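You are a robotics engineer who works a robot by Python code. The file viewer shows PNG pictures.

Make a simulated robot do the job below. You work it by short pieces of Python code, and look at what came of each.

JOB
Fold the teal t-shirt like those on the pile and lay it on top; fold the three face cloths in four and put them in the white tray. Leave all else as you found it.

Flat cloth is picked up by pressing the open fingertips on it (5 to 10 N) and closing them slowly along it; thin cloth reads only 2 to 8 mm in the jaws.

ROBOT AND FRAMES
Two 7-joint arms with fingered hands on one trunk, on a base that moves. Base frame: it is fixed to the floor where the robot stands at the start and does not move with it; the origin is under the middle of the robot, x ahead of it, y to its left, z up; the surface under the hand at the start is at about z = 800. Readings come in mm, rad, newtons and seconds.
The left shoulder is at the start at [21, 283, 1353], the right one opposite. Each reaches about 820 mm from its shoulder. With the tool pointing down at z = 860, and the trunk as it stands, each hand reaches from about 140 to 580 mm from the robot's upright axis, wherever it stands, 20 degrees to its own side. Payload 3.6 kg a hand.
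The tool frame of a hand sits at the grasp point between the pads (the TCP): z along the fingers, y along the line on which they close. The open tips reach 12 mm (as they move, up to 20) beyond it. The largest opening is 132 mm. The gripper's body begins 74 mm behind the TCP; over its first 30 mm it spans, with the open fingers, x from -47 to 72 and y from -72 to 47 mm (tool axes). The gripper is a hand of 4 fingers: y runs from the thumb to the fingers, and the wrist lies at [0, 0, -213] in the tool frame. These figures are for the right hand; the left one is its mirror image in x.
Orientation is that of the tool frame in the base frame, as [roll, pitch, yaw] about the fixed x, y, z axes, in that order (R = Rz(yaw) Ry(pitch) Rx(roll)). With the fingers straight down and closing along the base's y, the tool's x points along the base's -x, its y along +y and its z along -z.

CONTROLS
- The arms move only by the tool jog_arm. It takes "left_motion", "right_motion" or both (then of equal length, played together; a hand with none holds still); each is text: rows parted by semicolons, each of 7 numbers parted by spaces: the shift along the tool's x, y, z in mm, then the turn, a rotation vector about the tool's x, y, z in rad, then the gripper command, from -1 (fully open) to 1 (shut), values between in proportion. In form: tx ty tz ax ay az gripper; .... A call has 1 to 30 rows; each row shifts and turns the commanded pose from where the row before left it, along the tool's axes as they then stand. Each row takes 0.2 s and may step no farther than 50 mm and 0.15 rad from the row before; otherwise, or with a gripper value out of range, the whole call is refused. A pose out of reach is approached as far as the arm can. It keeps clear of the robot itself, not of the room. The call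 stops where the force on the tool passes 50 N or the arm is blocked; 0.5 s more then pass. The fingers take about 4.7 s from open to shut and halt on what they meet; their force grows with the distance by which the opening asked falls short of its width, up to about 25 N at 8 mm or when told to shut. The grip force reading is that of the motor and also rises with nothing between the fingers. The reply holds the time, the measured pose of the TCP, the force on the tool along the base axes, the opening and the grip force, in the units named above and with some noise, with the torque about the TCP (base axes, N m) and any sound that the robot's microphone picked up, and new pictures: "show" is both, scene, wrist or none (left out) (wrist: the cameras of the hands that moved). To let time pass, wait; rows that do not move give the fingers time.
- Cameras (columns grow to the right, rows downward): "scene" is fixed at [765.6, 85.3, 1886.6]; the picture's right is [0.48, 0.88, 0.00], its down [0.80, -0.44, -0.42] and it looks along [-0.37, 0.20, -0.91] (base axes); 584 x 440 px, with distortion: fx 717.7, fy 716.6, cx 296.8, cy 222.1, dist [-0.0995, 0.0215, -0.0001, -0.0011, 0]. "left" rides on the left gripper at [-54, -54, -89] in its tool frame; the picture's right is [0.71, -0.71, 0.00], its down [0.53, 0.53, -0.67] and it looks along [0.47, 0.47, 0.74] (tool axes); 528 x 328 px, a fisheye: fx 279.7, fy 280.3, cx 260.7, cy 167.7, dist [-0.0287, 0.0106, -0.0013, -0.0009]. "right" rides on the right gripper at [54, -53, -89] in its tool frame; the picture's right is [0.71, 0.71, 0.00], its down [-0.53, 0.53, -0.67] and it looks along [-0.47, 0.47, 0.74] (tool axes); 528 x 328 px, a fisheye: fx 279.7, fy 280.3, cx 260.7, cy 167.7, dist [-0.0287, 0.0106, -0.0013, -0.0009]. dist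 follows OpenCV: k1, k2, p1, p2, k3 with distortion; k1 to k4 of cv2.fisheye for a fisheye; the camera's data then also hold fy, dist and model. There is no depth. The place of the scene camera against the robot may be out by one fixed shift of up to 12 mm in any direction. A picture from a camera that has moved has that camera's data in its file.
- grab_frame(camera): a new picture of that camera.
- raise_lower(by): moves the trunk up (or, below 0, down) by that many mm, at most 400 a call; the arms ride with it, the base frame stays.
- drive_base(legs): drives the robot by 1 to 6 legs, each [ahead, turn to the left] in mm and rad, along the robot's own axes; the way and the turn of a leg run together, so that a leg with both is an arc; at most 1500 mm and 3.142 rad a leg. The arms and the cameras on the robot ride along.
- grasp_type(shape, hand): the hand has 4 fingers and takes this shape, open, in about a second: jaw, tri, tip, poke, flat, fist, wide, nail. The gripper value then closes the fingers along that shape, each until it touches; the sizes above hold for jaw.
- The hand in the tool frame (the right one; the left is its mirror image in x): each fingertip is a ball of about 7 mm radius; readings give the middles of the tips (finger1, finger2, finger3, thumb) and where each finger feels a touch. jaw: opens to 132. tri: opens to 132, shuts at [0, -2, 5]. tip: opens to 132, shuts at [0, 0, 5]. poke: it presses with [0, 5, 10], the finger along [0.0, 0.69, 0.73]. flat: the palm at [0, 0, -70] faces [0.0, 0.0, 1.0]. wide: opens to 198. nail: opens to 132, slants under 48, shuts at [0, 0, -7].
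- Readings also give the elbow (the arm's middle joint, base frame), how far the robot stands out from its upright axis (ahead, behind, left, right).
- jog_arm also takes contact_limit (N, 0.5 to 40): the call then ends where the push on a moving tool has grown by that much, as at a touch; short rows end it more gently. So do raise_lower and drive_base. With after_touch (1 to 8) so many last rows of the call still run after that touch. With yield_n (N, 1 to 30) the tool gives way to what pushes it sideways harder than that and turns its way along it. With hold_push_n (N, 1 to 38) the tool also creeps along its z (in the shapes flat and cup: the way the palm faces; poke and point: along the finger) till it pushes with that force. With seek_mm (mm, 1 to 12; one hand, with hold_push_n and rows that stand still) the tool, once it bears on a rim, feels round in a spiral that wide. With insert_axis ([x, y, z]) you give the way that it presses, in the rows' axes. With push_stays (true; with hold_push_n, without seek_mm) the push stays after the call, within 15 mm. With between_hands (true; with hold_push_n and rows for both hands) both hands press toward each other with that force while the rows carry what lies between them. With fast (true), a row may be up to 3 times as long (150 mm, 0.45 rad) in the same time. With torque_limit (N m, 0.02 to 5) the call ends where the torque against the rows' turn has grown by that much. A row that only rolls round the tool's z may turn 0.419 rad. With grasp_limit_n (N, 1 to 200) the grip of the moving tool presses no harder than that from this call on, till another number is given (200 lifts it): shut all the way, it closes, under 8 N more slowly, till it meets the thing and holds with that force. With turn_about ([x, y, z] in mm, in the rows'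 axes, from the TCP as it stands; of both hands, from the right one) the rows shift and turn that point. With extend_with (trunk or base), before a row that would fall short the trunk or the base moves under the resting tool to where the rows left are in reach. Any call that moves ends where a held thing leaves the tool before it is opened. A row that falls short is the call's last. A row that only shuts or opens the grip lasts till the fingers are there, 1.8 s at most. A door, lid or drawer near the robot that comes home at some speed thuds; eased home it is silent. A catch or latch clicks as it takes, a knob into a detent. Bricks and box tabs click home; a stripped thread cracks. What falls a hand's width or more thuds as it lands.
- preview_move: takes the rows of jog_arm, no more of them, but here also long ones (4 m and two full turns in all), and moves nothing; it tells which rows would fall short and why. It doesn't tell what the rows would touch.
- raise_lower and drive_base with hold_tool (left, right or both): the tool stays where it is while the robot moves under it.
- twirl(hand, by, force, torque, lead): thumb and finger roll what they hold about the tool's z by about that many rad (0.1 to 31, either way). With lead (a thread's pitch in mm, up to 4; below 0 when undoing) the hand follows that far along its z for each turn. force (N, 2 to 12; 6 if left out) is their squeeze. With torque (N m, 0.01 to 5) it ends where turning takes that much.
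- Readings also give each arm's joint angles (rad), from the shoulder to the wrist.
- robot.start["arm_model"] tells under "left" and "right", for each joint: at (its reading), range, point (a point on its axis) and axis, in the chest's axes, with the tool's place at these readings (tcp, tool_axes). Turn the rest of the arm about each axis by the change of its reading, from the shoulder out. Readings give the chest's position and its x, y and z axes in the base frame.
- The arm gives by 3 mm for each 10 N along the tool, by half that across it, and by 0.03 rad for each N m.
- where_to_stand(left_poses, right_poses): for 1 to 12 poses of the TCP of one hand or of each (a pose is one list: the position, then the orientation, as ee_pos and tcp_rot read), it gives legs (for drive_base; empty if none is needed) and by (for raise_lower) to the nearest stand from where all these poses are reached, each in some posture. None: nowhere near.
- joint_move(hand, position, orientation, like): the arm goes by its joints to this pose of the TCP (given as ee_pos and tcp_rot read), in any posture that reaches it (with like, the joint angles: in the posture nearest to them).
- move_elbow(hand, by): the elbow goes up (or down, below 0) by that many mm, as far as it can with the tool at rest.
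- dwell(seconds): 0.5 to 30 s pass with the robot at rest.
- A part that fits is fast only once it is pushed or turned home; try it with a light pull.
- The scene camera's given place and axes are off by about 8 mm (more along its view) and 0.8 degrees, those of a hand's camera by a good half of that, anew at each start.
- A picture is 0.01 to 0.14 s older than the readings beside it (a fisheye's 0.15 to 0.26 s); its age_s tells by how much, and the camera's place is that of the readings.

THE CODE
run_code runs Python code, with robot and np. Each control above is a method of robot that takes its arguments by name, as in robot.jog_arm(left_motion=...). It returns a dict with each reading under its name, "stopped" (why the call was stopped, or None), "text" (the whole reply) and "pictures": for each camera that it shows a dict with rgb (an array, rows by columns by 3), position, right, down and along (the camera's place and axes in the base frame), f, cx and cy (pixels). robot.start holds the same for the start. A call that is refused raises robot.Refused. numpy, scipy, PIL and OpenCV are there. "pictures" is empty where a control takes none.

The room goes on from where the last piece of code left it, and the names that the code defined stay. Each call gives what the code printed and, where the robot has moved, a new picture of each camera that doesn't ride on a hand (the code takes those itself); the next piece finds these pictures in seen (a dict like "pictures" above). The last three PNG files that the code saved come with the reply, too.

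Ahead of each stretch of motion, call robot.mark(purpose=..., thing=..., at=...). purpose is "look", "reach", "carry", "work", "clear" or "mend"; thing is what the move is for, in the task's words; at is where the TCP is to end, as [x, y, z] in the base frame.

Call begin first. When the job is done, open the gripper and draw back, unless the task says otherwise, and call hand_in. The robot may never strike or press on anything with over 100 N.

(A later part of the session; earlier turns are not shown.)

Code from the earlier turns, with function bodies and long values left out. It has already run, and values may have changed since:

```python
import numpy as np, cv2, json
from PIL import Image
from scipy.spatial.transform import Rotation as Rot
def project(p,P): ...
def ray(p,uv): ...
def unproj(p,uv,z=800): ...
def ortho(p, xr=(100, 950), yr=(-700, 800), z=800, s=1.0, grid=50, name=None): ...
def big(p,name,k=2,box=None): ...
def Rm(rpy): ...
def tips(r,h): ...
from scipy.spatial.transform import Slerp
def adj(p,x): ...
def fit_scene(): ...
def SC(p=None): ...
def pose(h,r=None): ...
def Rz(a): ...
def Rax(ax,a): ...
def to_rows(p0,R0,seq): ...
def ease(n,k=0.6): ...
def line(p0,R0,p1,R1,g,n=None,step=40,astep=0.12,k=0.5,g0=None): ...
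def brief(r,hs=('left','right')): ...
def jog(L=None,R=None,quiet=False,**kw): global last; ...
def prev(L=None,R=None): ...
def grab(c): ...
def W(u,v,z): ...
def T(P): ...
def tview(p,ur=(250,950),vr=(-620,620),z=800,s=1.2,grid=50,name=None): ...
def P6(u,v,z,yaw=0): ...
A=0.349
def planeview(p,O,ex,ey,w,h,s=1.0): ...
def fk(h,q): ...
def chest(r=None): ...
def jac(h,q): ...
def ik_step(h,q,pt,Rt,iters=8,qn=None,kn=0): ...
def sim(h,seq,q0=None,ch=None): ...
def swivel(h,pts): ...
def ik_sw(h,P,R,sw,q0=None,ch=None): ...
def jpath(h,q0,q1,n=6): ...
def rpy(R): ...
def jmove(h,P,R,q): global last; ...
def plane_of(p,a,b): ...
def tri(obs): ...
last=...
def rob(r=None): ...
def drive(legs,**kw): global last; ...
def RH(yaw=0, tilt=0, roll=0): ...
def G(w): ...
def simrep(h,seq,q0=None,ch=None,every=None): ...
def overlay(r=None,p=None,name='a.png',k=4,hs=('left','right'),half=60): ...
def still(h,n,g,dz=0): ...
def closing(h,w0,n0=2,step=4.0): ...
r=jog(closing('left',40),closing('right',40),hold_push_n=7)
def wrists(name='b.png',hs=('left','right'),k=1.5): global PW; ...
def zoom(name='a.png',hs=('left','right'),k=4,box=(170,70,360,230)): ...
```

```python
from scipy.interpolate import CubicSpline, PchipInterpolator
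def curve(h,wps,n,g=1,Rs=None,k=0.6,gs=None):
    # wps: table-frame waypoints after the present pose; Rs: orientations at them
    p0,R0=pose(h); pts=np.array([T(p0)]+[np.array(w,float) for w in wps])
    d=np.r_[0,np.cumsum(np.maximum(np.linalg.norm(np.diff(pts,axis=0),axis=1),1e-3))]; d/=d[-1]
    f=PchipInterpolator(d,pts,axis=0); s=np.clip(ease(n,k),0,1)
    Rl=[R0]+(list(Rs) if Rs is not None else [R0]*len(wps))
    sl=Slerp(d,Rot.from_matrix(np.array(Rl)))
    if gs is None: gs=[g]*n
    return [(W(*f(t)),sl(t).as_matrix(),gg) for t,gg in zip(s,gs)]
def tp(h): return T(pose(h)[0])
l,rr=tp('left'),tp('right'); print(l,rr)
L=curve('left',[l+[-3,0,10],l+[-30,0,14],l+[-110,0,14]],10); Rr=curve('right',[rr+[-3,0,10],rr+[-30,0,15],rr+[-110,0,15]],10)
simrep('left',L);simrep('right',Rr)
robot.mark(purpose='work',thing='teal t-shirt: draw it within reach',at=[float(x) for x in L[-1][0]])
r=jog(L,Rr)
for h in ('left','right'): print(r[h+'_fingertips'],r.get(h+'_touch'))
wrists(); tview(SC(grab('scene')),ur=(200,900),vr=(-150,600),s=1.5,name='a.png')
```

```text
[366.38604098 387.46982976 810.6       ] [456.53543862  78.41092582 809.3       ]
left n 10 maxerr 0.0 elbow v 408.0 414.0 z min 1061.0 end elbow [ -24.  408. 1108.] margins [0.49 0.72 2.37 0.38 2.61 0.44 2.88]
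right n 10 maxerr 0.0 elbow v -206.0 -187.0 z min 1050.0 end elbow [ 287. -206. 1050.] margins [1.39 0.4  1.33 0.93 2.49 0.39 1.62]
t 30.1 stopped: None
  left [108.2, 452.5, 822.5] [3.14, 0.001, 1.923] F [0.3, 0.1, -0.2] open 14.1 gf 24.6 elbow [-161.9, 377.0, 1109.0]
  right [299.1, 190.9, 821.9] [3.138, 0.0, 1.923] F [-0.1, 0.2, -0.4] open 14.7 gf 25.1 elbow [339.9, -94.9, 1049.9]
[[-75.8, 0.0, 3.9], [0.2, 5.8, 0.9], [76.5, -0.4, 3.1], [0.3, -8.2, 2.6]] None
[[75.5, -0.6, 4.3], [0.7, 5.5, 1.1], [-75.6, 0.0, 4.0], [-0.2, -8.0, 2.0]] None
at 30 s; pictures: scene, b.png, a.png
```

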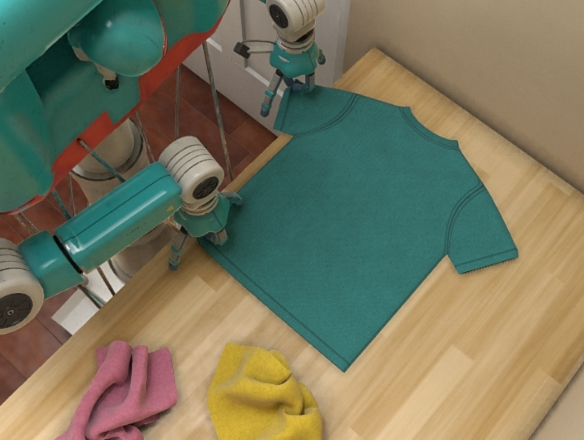

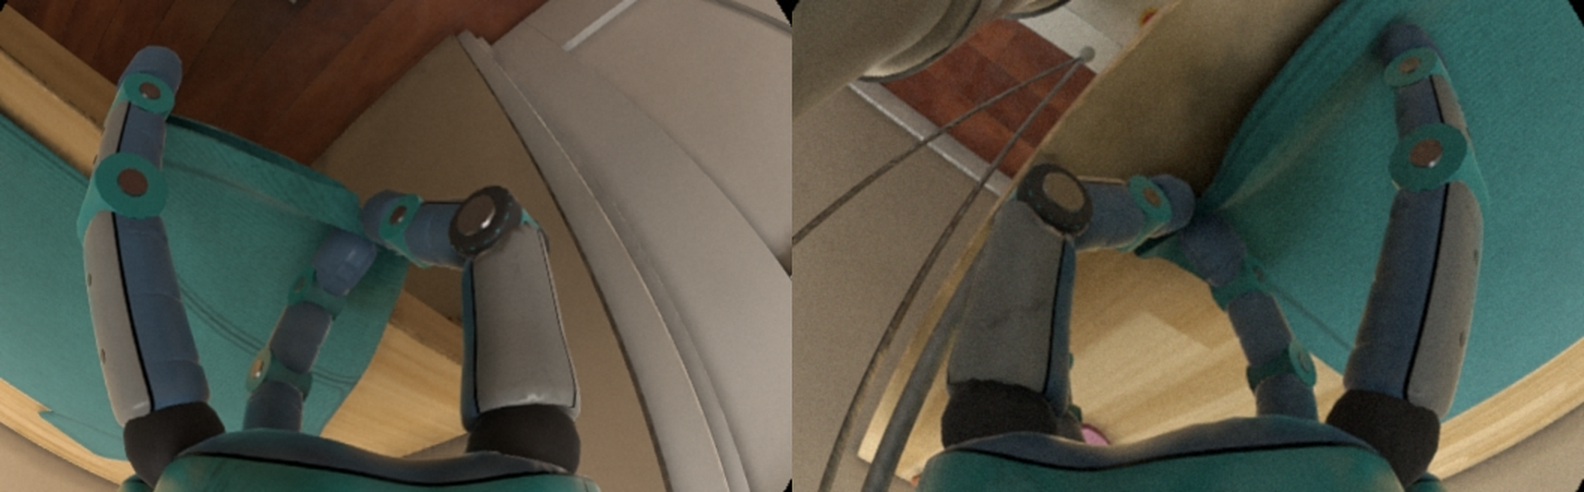

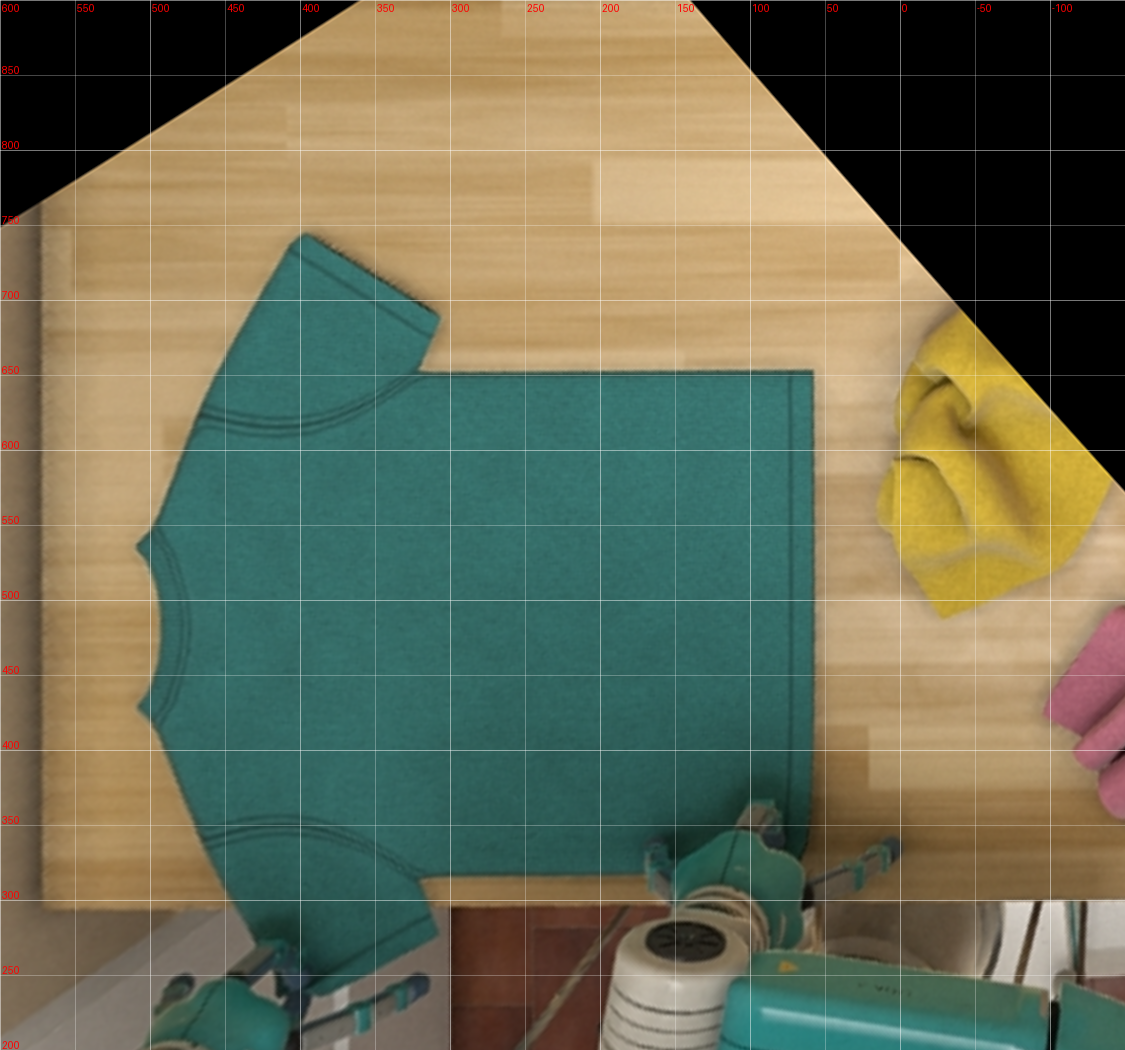

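```python
def foldpath(h,pend,H,n,R1=None,k=0.6,g=1,skew=0.0):
    p0,R0=pose(h); a=T(p0); b=np.array(pend,float); R1=R0 if R1 is None else R1
    w=Rot.from_matrix(R0.T@R1).as_rotvec(); out=[]
    for s in ease(n,k):
        th=np.pi*s; f=(1-np.cos(th))/2
        p=a+(b-a)*f; p[2]+=H*np.sin(th)*(1-skew*f)
        out.append((W(*p),R0@Rot.from_rotvec(w*f).as_matrix(),g))
    return out
L=foldpath('left',[531,388,824],128,20,RH(0,-0.2),skew=0.15); Rr=foldpath('right',[443,78,823],44,20,RH(0,-0.2),skew=0.15)
simrep('left',L);simrep('right',Rr); print(prev(L,Rr)['text'])
```

```text
left n 20 maxerr 10.6 elbow v 411.0 482.0 z min 1068.0 end elbow [ 294.  440. 1088.] margins [0.49 0.78 2.19 0.15 2.26 0.02 2.59]
right n 20 maxerr 0.0 elbow v -206.0 -174.0 z min 1050.0 end elbow [ 350. -174. 1078.] margins [1.39 0.36 1.33 0.86 2.34 0.26 1.62]
every row is in reach
left fingertips at the last pose, as now bent (base frame): [[391.0, 474.0, 820.0], [372.0, 548.0, 821.0], [340.0, 617.0, 820.0], [359.0, 543.0, 823.0]]
right fingertips at the last pose, as now bent (base frame): [[364.0, 296.0, 819.0], [395.0, 227.0, 821.0], [415.0, 153.0, 819.0], [382.0, 222.0, 822.0]]
at 30 s; pictures: scene
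```

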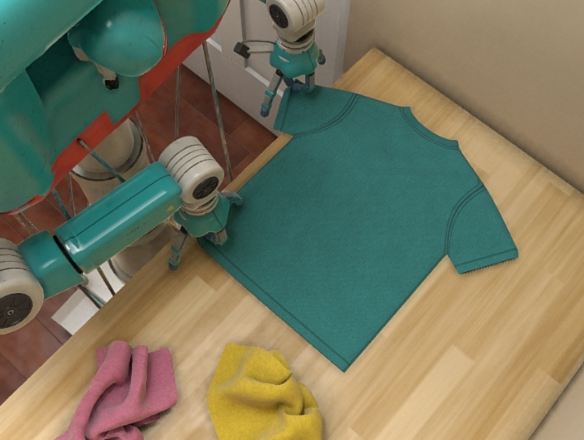

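```python
def addtilt(seq,amp,k=0.6,pw=1.0,yaw=0):
    out=[]; ax=Rz(A+yaw)@np.array([0,1,0.])
    for (p,R,g),s in zip(seq,ease(len(seq),k)):
        out.append((p,Rax(ax,-amp*max(np.sin(np.pi*s),0)**pw)@R,g))
    return out
L=addtilt(foldpath('left',[531,388,824],125,20,RH(0,-0.15),skew=0.15),0.36,pw=1.3); Rr=foldpath('right',[443,78,823],44,20,RH(0,-0.15),skew=0.15)
simrep('left',L);simrep('right',Rr); print(prev(L,Rr)['text'])
robot.mark(purpose='work',thing='teal t-shirt: fold the near side in',at=[float(x) for x in L[-1][0]])
r=jog(L,Rr)
wrists(); tview(SC(grab('scene')),ur=(250,800),vr=(-50,600),s=2,name='a.png')
```

```text
left n 20 maxerr 0.0 elbow v 410.0 432.0 z min 1055.0 end elbow [ 277.  412. 1070.] margins [0.43 0.67 2.37 0.07 2.52 0.24 2.82]
right n 20 maxerr 0.0 elbow v -206.0 -178.0 z min 1050.0 end elbow [ 347. -178. 1075.] margins [1.39 0.37 1.33 0.86 2.38 0.27 1.62]
every row is in reach
left fingertips at the last pose, as now bent (base frame): [[392.0, 474.0, 820.0], [372.0, 548.0, 822.0], [340.0, 617.0, 820.0], [359.0, 543.0, 823.0]]
right fingertips at the last pose, as now bent (base frame): [[364.0, 296.0, 819.0], [396.0, 227.0, 821.0], [415.0, 153.0, 819.0], [383.0, 222.0, 822.0]]
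t 34.7 stopped: None
  left [366.9, 546.0, 823.3] [-2.993, -0.002, 1.918] F [0.4, -0.5, 0.3] open 13.9 gf 24.8 elbow [118.0, 482.9, 1070.0]
  right [390.0, 225.1, 823.1] [-2.993, -0.002, 1.914] F [-0.1, 0.2, 0.3] open 14.7 gf 24.4 elbow [383.9, -48.8, 1074.1]
at 35 s; pictures: scene, b.png, a.png
```

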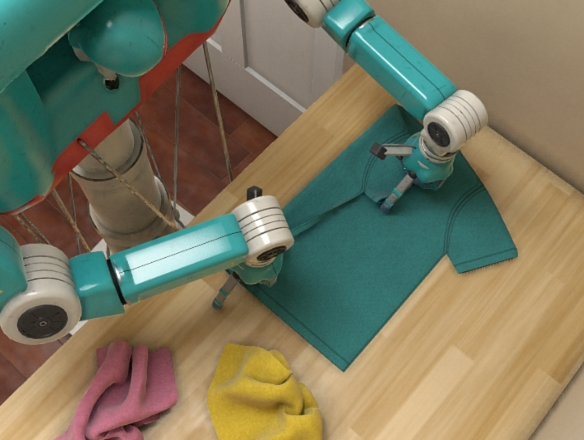

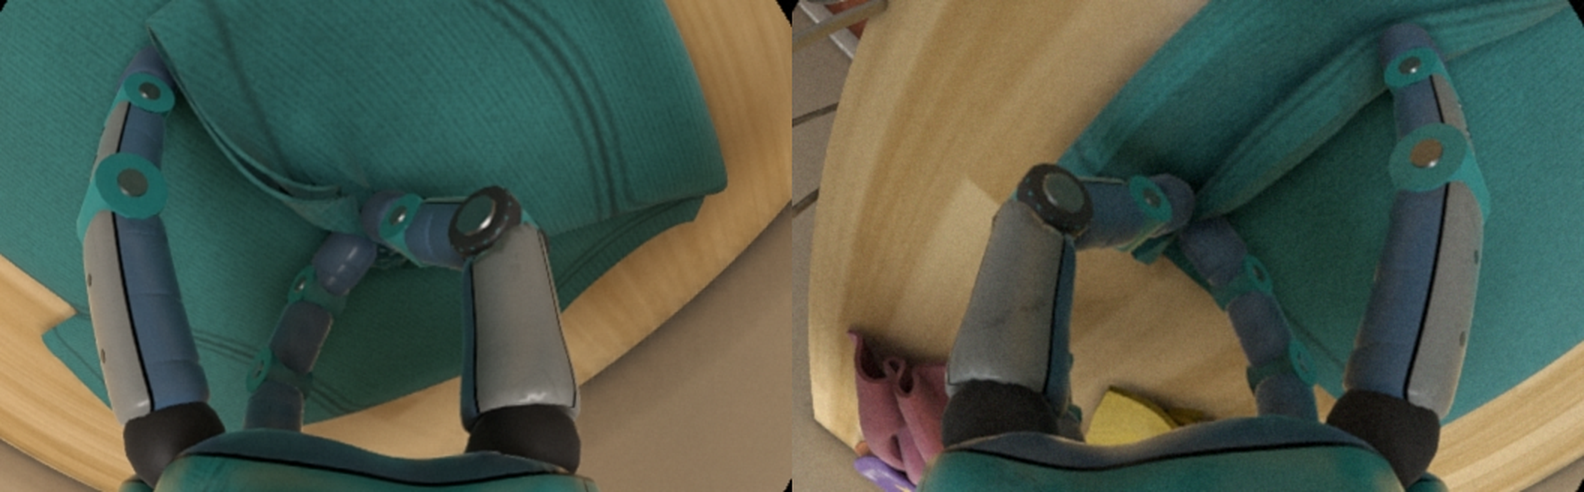

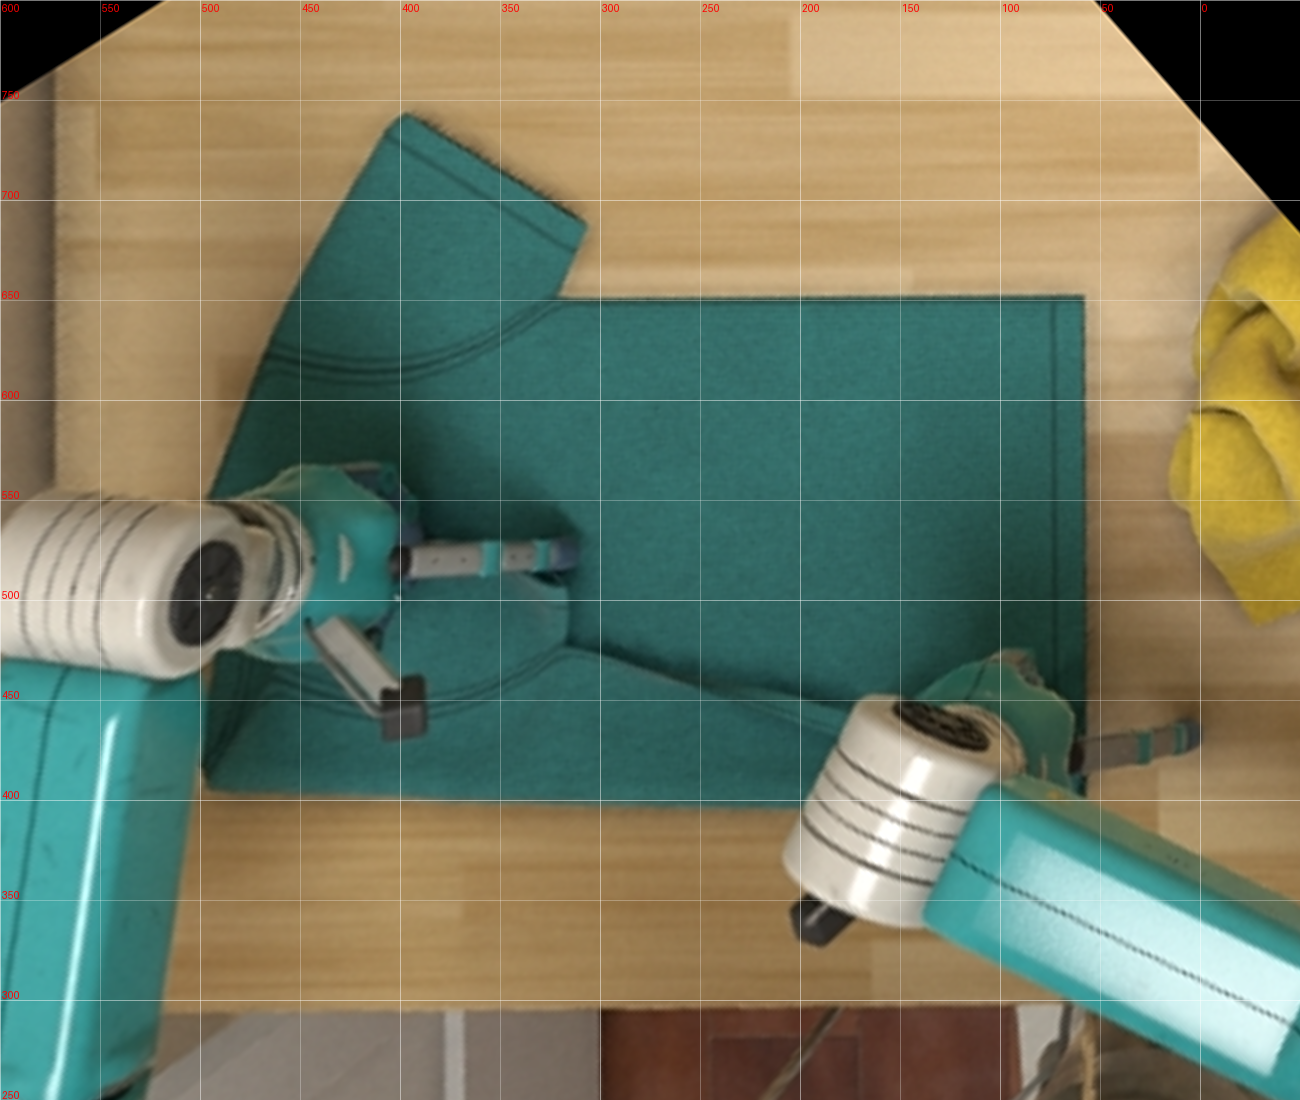

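```python
l,rr=tp('left'),tp('right')
robot.mark(purpose='clear',thing='teal t-shirt, near flap',at=[float(x) for x in W(640,388,862)])
def hold(h,gs):
    p,R=pose(h); return [(p,R,g) for g in gs]
g=G(34)
L=hold('left',[g]*1)+curve('left',[l+[20,0,0],l+[45,0,6],[640,388,862]],12,g,[RH(0,-0.15),RH(0,-0.1),RH()])
Rr=hold('right',[g]*1)+curve('right',[rr+[20,0,0],rr+[45,0,6],[560,78,862]],12,g,[RH(0,-0.15),RH(0,-0.1),RH()])
simrep('left',L);simrep('right',Rr)
r=jog(L,Rr)
for h in ('left','right'): print(r[h+'_fingertips'])
wrists(); tview(SC(grab('scene')),ur=(250,800),vr=(-50,600),s=2,name='a.png')
```

```text
left n 13 maxerr 0.0 elbow v 403.0 413.0 z min 1071.0 end elbow [ 353.  403. 1108.] margins [1.43 0.66 2.37 1.03 2.51 0.32 2.88]
right n 13 maxerr 0.0 elbow v -177.0 -162.0 z min 1074.0 end elbow [ 403. -162. 1112.] margins [1.58 0.35 1.59 1.08 2.38 0.42 1.87]
t 38.5 stopped: None
  left [468.8, 583.2, 862.2] [-3.14, -0.002, 1.918] F [0.0, 0.0, -0.1] open 34.1 gf 0.0 elbow [192.8, 500.0, 1107.9]
  right [500.0, 265.8, 861.4] [-3.14, 0.003, 1.923] F [-0.2, 0.1, 0.2] open 33.9 gf 0.0 elbow [436.2, -13.9, 1115.0]
[[-95.5, -0.5, -10.1], [-0.3, 24.2, 5.2], [93.1, 0.4, -6.6], [0.2, -23.2, 4.5]]
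[[95.9, 0.2, -9.4], [-0.1, 23.0, 5.4], [-96.4, 0.2, -8.9], [-0.5, -23.6, 5.2]]
at 39 s; pictures: scene, b.png, a.png
```

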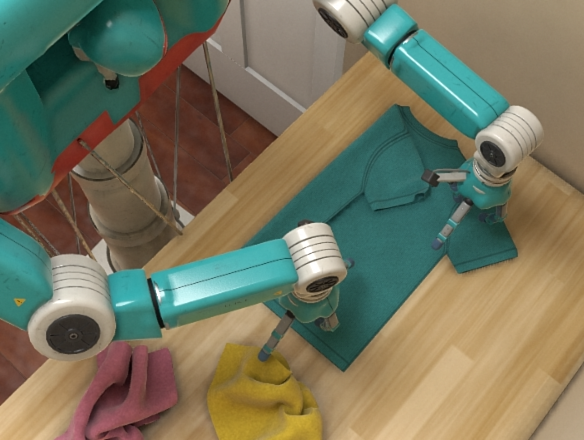

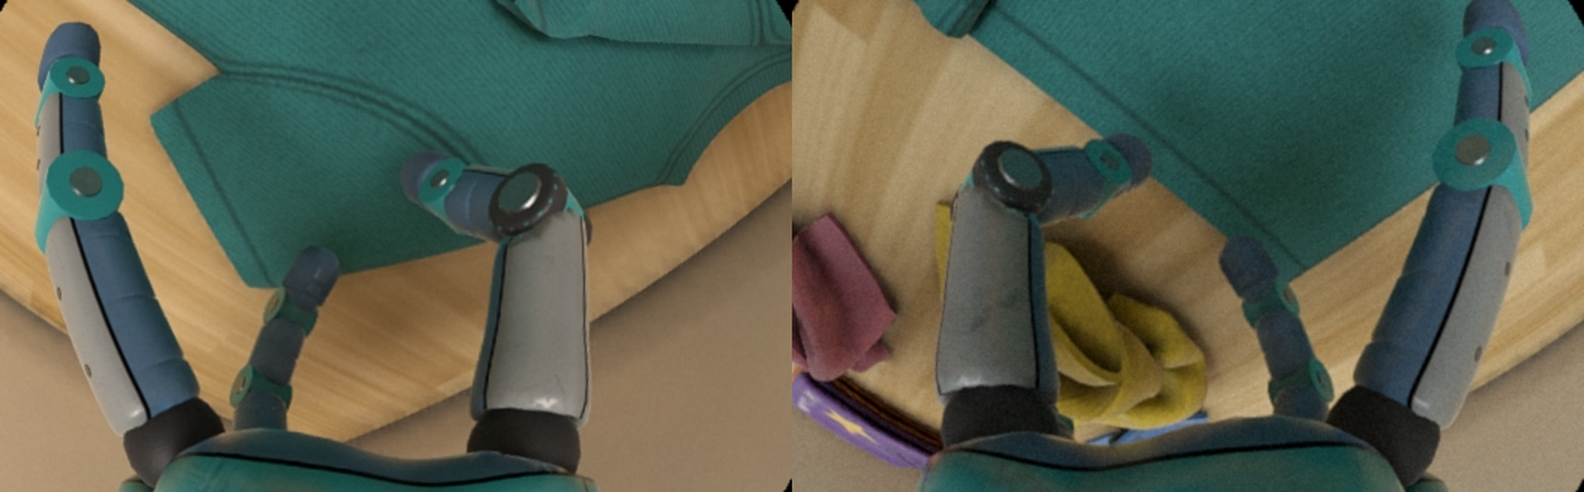

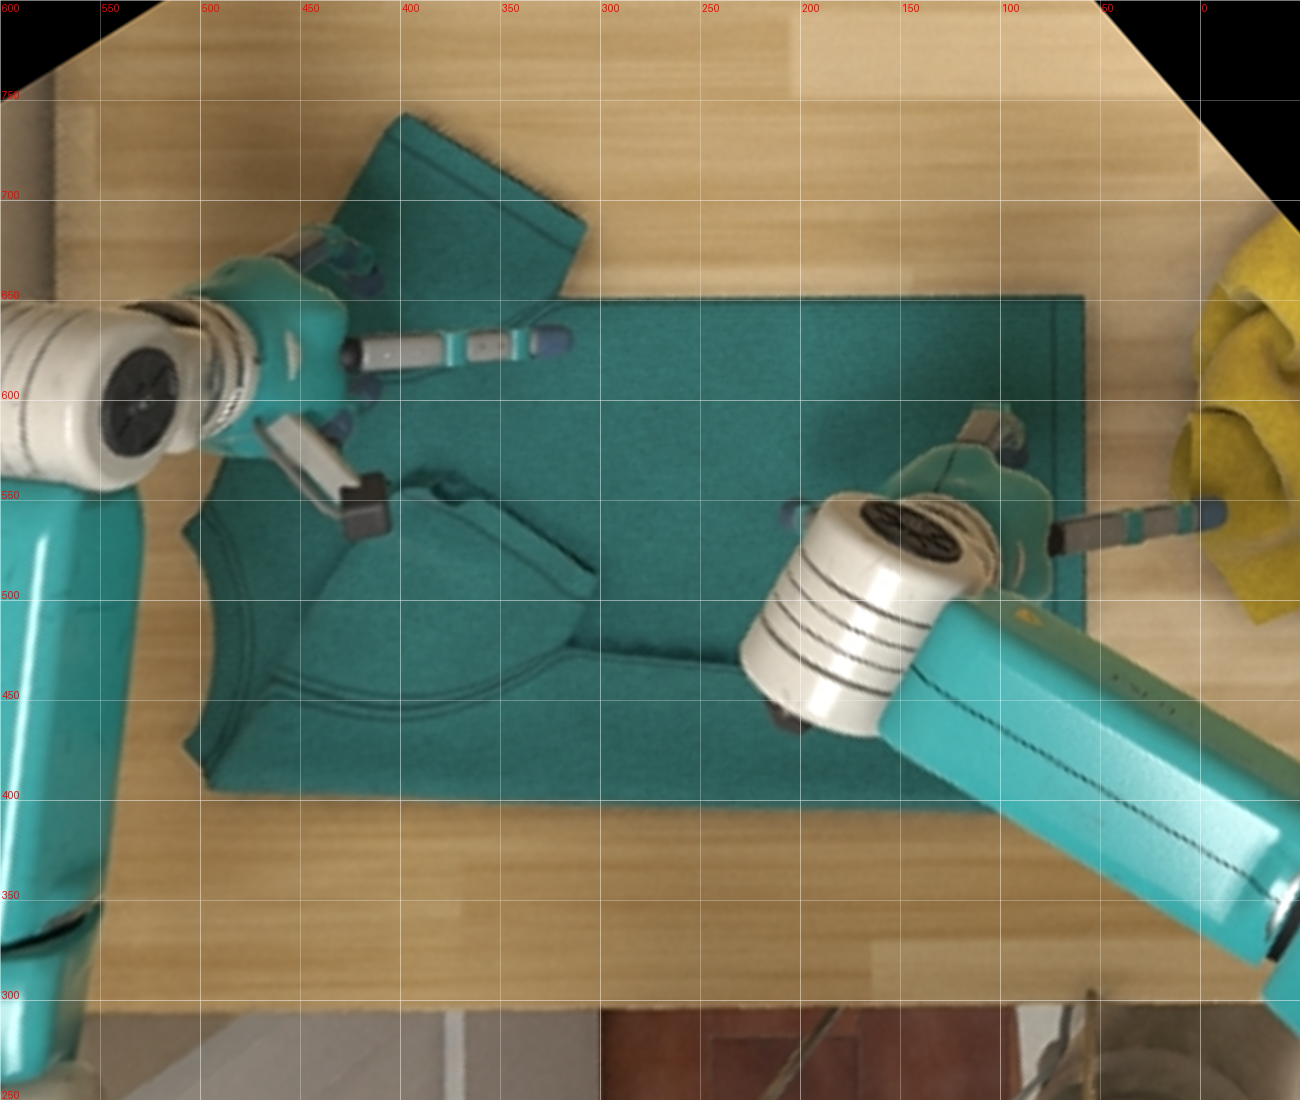

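```python
def lowered(dz):
    cp,cR=chest(); return (cp+np.array([0,0,dz]),cR)
def simtrunk(h,dz):
    q=np.array(last[h+'_joint angles']); P,R=pose(h)
    for s in np.linspace(0,1,11)[1:]:
        q=sim(h,[(P,R,0)],q,lowered(dz*s))[-1][0]
    return q
def foldpath0(a,R0,pend,H,n,R1=None,k=0.6,g=1,skew=0.0):
    a=np.array(a,float); b=np.array(pend,float); R1=R0 if R1 is None else R1
    w=Rot.from_matrix(R0.T@R1).as_rotvec(); out=[]
    for s in ease(n,k):
        th=np.pi*s; f=(1-np.cos(th))/2
        p=a+(b-a)*f; p[2]+=H*np.sin(th)*(1-skew*f)
        out.append((W(*p),R0@Rot.from_rotvec(w*f).as_matrix(),g))
    return out
for dz in (-130,-160):
  for h,a,b,H,amp in (('left',[728,388,812],[455,388,828],120,0.35),('right',[644,102,812],[520,102,825],48,0.0)):
    q=simtrunk(h,dz); s=line(*pose(h),W(*a),RH(),0)
    q=simrep(h,s,q,lowered(dz))
    s=addtilt(foldpath0(a,RH(),b,H,20,RH(0,0.3),skew=0.15),amp); q=simrep(h,s,q,lowered(dz))
```

```text
left n 4 maxerr 0.0 elbow v 383.0 417.0 z min 1002.0 end elbow [ 442.  383. 1067.] margins [1.78 0.67 2.43 0.59 2.46 0.12 2.86]
left n 20 maxerr 0.0 elbow v 390.0 446.0 z min 931.0 end elbow [125. 439. 931.] margins [0.96 0.68 2.43 0.11 2.48 0.2  2.76]
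right n 4 maxerr 0.0 elbow v -163.0 -116.0 z min 1012.0 end elbow [ 456. -116. 1056.] margins [1.94 0.29 1.79 0.77 2.26 0.17 1.9 ]
right n 20 maxerr 0.0 elbow v -176.0 -117.0 z min 976.0 end elbow [ 398. -176.  976.] margins [1.78 0.29 1.51 0.79 2.26 0.17 1.66]
left n 4 maxerr 0.0 elbow v 393.0 425.0 z min 982.0 end elbow [ 439.  393. 1036.] margins [1.81 0.7  2.4  0.72 2.41 0.05 2.82]
left n 20 maxerr 0.0 elbow v 399.0 459.0 z min 905.0 end elbow [140. 452. 905.] margins [1.01 0.71 2.41 0.05 2.44 0.11 2.71]
right n 4 maxerr 0.0 elbow v -162.0 -123.0 z min 990.0 end elbow [ 461. -123. 1029.] margins [1.97 0.31 1.83 0.88 2.25 0.09 1.87]
right n 20 maxerr 0.0 elbow v -173.0 -123.0 z min 954.0 end elbow [ 408. -173.  954.] margins [1.82 0.32 1.54 0.82 2.25 0.09 1.65]
at 39 s; pictures: none, as the robot has not moved
```

```python
def trunk(by,**kw):
    global last
    r=robot.raise_lower(by=float(by),**kw); last=r; brief(r); print('  chest',r['chest position']); return r
robot.mark(purpose='reach',thing='teal t-shirt, far sleeve and hem',at=[float(x) for x in W(728,388,813)])
trunk(-130,hold_tool='both')
g=G(34)
L=curve('left',[[715,388,845],[728,388,820]],7,g,[RH(),RH()]); Rr=curve('right',[[630,100,850],[644,102,819]],7,g,[RH(),RH()])
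simrep('left',L);simrep('right',Rr)
r=jog(L,Rr)
wrists(); tview(SC(grab('scene')),ur=(250,800),vr=(-50,600),s=2,name='a.png')
```

```text
t 41.1 stopped: None
  left [469.0, 583.5, 863.0] [-3.14, -0.002, 1.918] F [0.1, 0.0, -0.3] open 34.1 gf 0.1 elbow [200.0, 518.9, 993.0]
  right [500.1, 265.6, 861.2] [-3.138, 0.003, 1.925] F [0.3, 0.0, 0.3] open 33.9 gf 0.1 elbow [464.0, -12.0, 1005.0]
  chest [141.5, 102.0, 1222.6]
left n 7 maxerr 0.0 elbow v 386.0 417.0 z min 1000.0 end elbow [ 440.  386. 1064.] margins [1.78 0.67 2.45 0.66 2.47 0.08 2.86]
right n 7 maxerr 0.0 elbow v -165.0 -119.0 z min 1011.0 end elbow [ 458. -119. 1055.] margins [1.94 0.3  1.8  0.82 2.26 0.13 1.88]
t 43.5 stopped: None
  left [551.1, 612.9, 819.3] [-3.14, 0.0, 1.918] F [0.0, -0.1, 0.0] open 34.1 gf 0.1 elbow [280.1, 513.0, 1060.9]
  right [570.0, 316.1, 818.7] [-3.141, -0.004, 1.913] F [0.1, 0.0, 0.0] open 33.9 gf 0.0 elbow [471.1, 43.0, 1052.8]
at 43 s; pictures: scene, b.png, a.png
```

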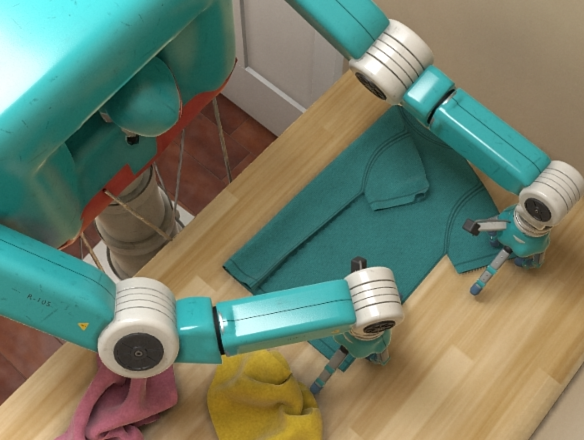

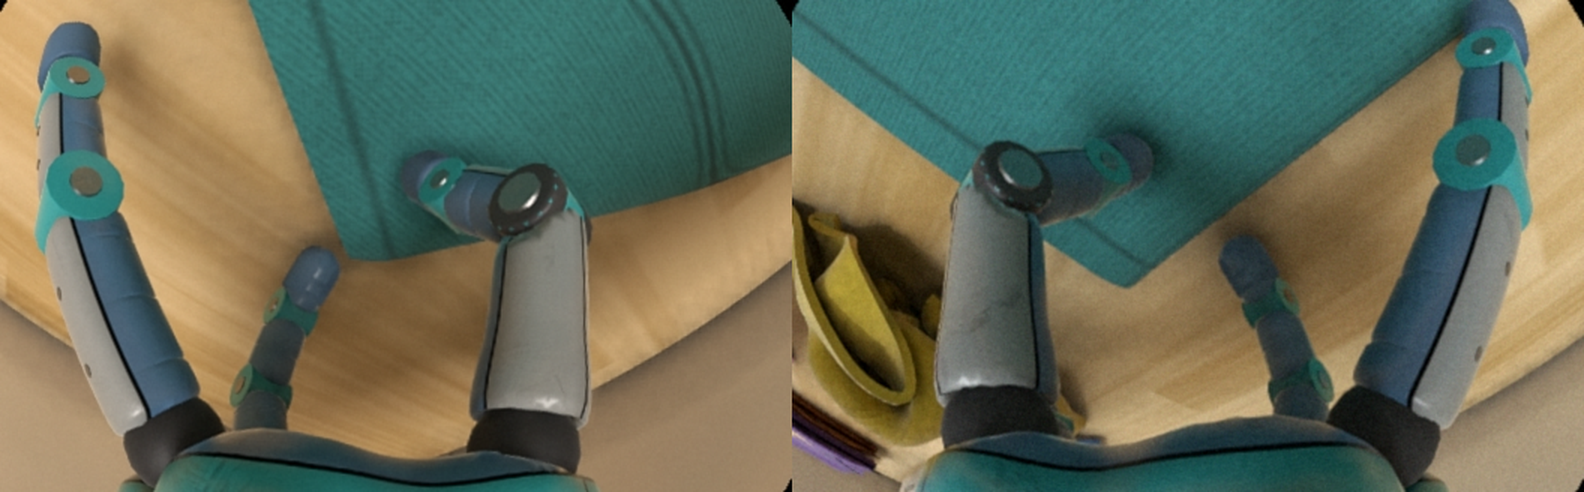

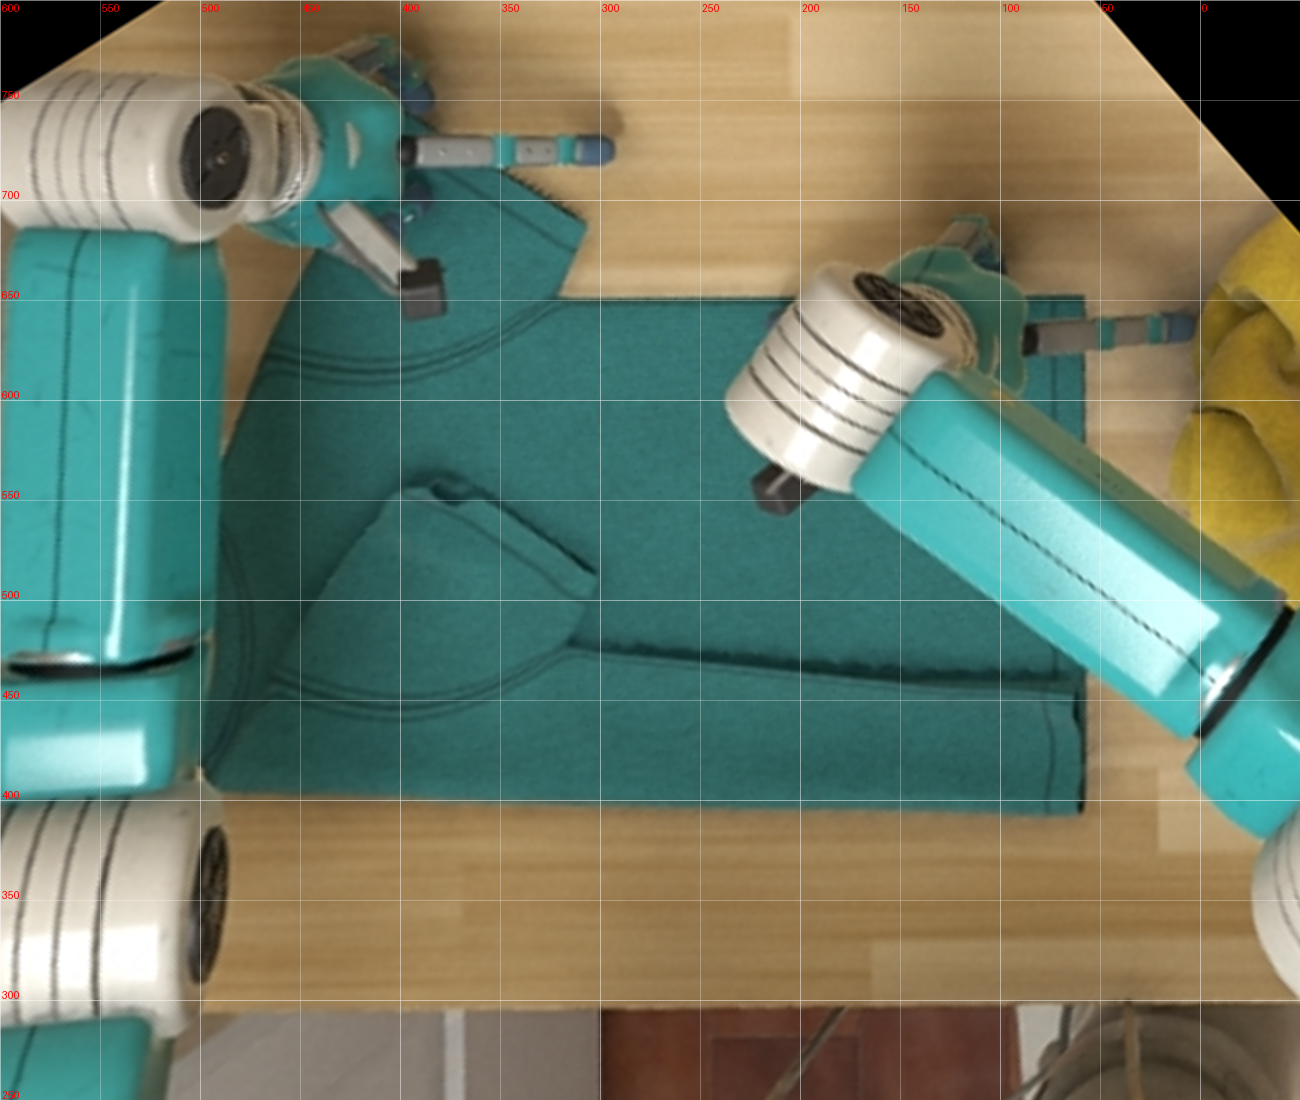

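```python
def pinchseq(h,w0,fix=0,n0=5,step=4.0,wend=5):
    # fix=-1: the thumb stays in place, +1: the finger stays, 0: both move
    p,R=pose(h); ws=[w0]*n0+list(np.arange(w0-step,11,-step))+[wend]*3
    out=[]
    for i,w in enumerate(ws):
        we=max(w,2)
        out.append((p+R[:,1]*fix*(w0-we)/2,R,G(w)))
    return out
r=jog(pinchseq('left',34,-1),pinchseq('right',34,-1),hold_push_n=7)
for h in ('left','right'): print(tp(h).round(1),r[h+'_fingertips'],r.get(h+'_touch'))
wrists(); zoom('c.png'); tview(SC(grab('scene')),ur=(250,800),vr=(-50,600),s=2,name='a.png')
```

```text
t 46.6 stopped: None
  left [538.7, 608.2, 814.2] [3.136, -0.002, 1.918] F [2.4, 0.4, 8.6] open 13.2 gf 24.6 elbow [264.0, 514.0, 1042.9]
  right [557.1, 311.5, 812.8] [3.138, -0.005, 1.915] F [1.9, 0.2, 9.7] open 14.3 gf 24.6 elbow [466.1, 35.9, 1041.0]
[714.2 387.3 814.2] [[-75.9, -0.7, 3.1], [0.2, 5.3, 0.4], [82.3, 1.1, 1.5], [0.0, -7.1, 1.6]] None
[630.  102.2 812.8] [[78.3, 0.1, 3.1], [-0.9, 6.1, 0.6], [-76.0, 0.1, 4.0], [-0.5, -6.7, 1.7]] None
at 47 s; pictures: scene, b.png, c.png, a.png
```

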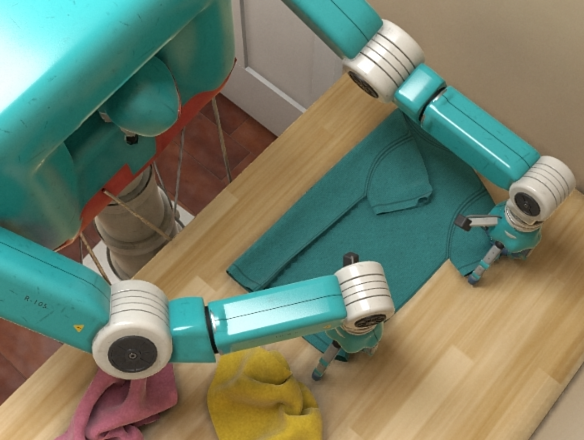

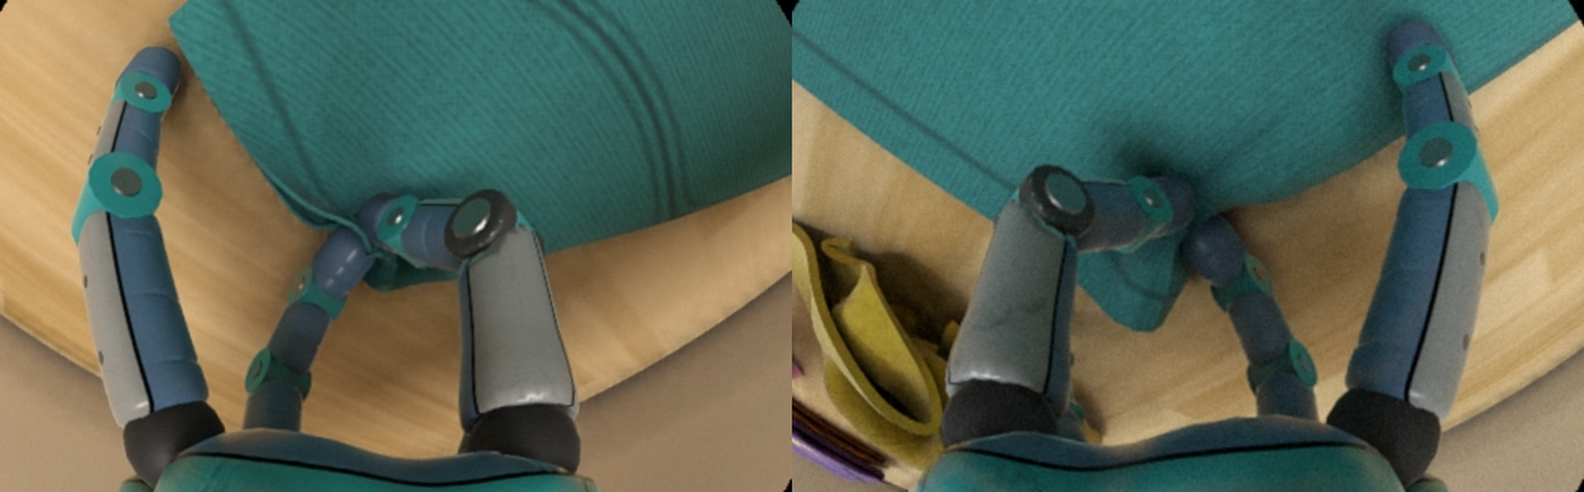

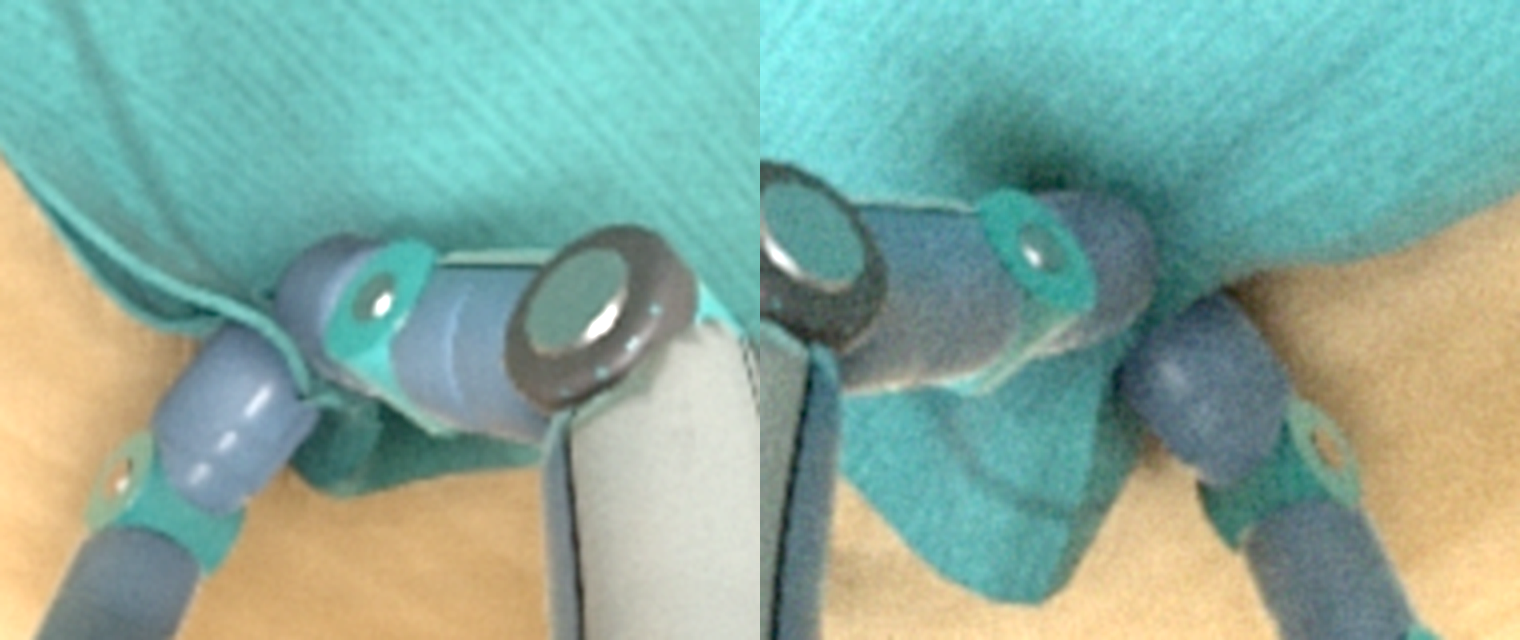

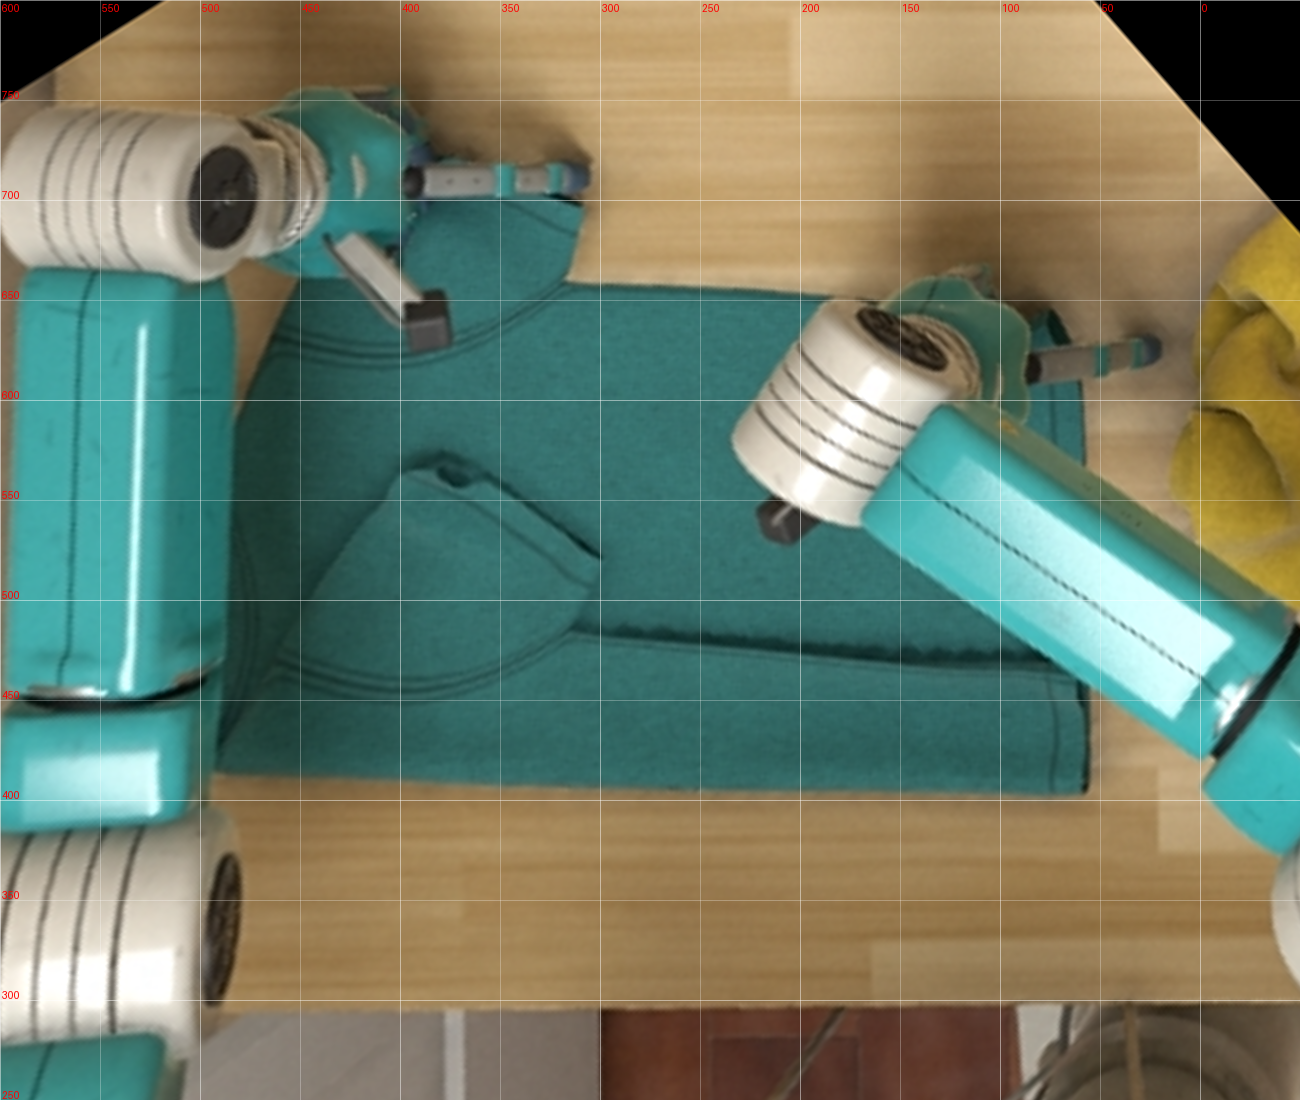

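```python
L=addtilt(foldpath('left',[470,387,834],112,20,RH(0,0.3),skew=0.15,g=G(5)),0.35); Rr=foldpath('right',[534,102,825],46,20,RH(0,0.3),skew=0.15,g=G(5))
simrep('left',L);simrep('right',Rr); print(prev(L,Rr)['text'][:200])
robot.mark(purpose='work',thing='teal t-shirt: fold the far side in',at=[float(x) for x in L[-1][0]])
r=jog(L,Rr)
wrists(); tview(SC(grab('scene')),ur=(250,800),vr=(-50,600),s=2,name='a.png')
```

```text
left n 20 maxerr 0.0 elbow v 395.0 440.0 z min 929.0 end elbow [143. 433. 929.] margins [1.02 0.68 2.45 0.14 2.5  0.21 2.79]
right n 20 maxerr 0.0 elbow v -174.0 -126.0 z min 978.0 end elbow [ 400. -174.  978.] margins [1.8  0.31 1.54 0.9  2.3  0.18 1.7 ]
every row is in reach
left fingertips at the last pose, as now bent (base frame): [[335.0, 453.0, 827.0], [314.0, 526.0, 830.0], [280.0, 601.0, 827.0], [303.0, 522.0, 826.0]]
right fingertips at the l
t 51.9 stopped: None
  left [307.3, 523.9, 829.9] [2.848, 0.007, 1.923] F [-0.5, 0.9, -0.3] open 11.7 gf 20.9 elbow [-17.2, 457.2, 929.8]
  right [465.6, 277.7, 820.5] [2.843, 0.004, 1.92] F [-0.5, 0.2, 0.2] open 13.0 gf 25.6 elbow [432.0, -27.0, 974.9]
at 52 s; pictures: scene, b.png, a.png
```

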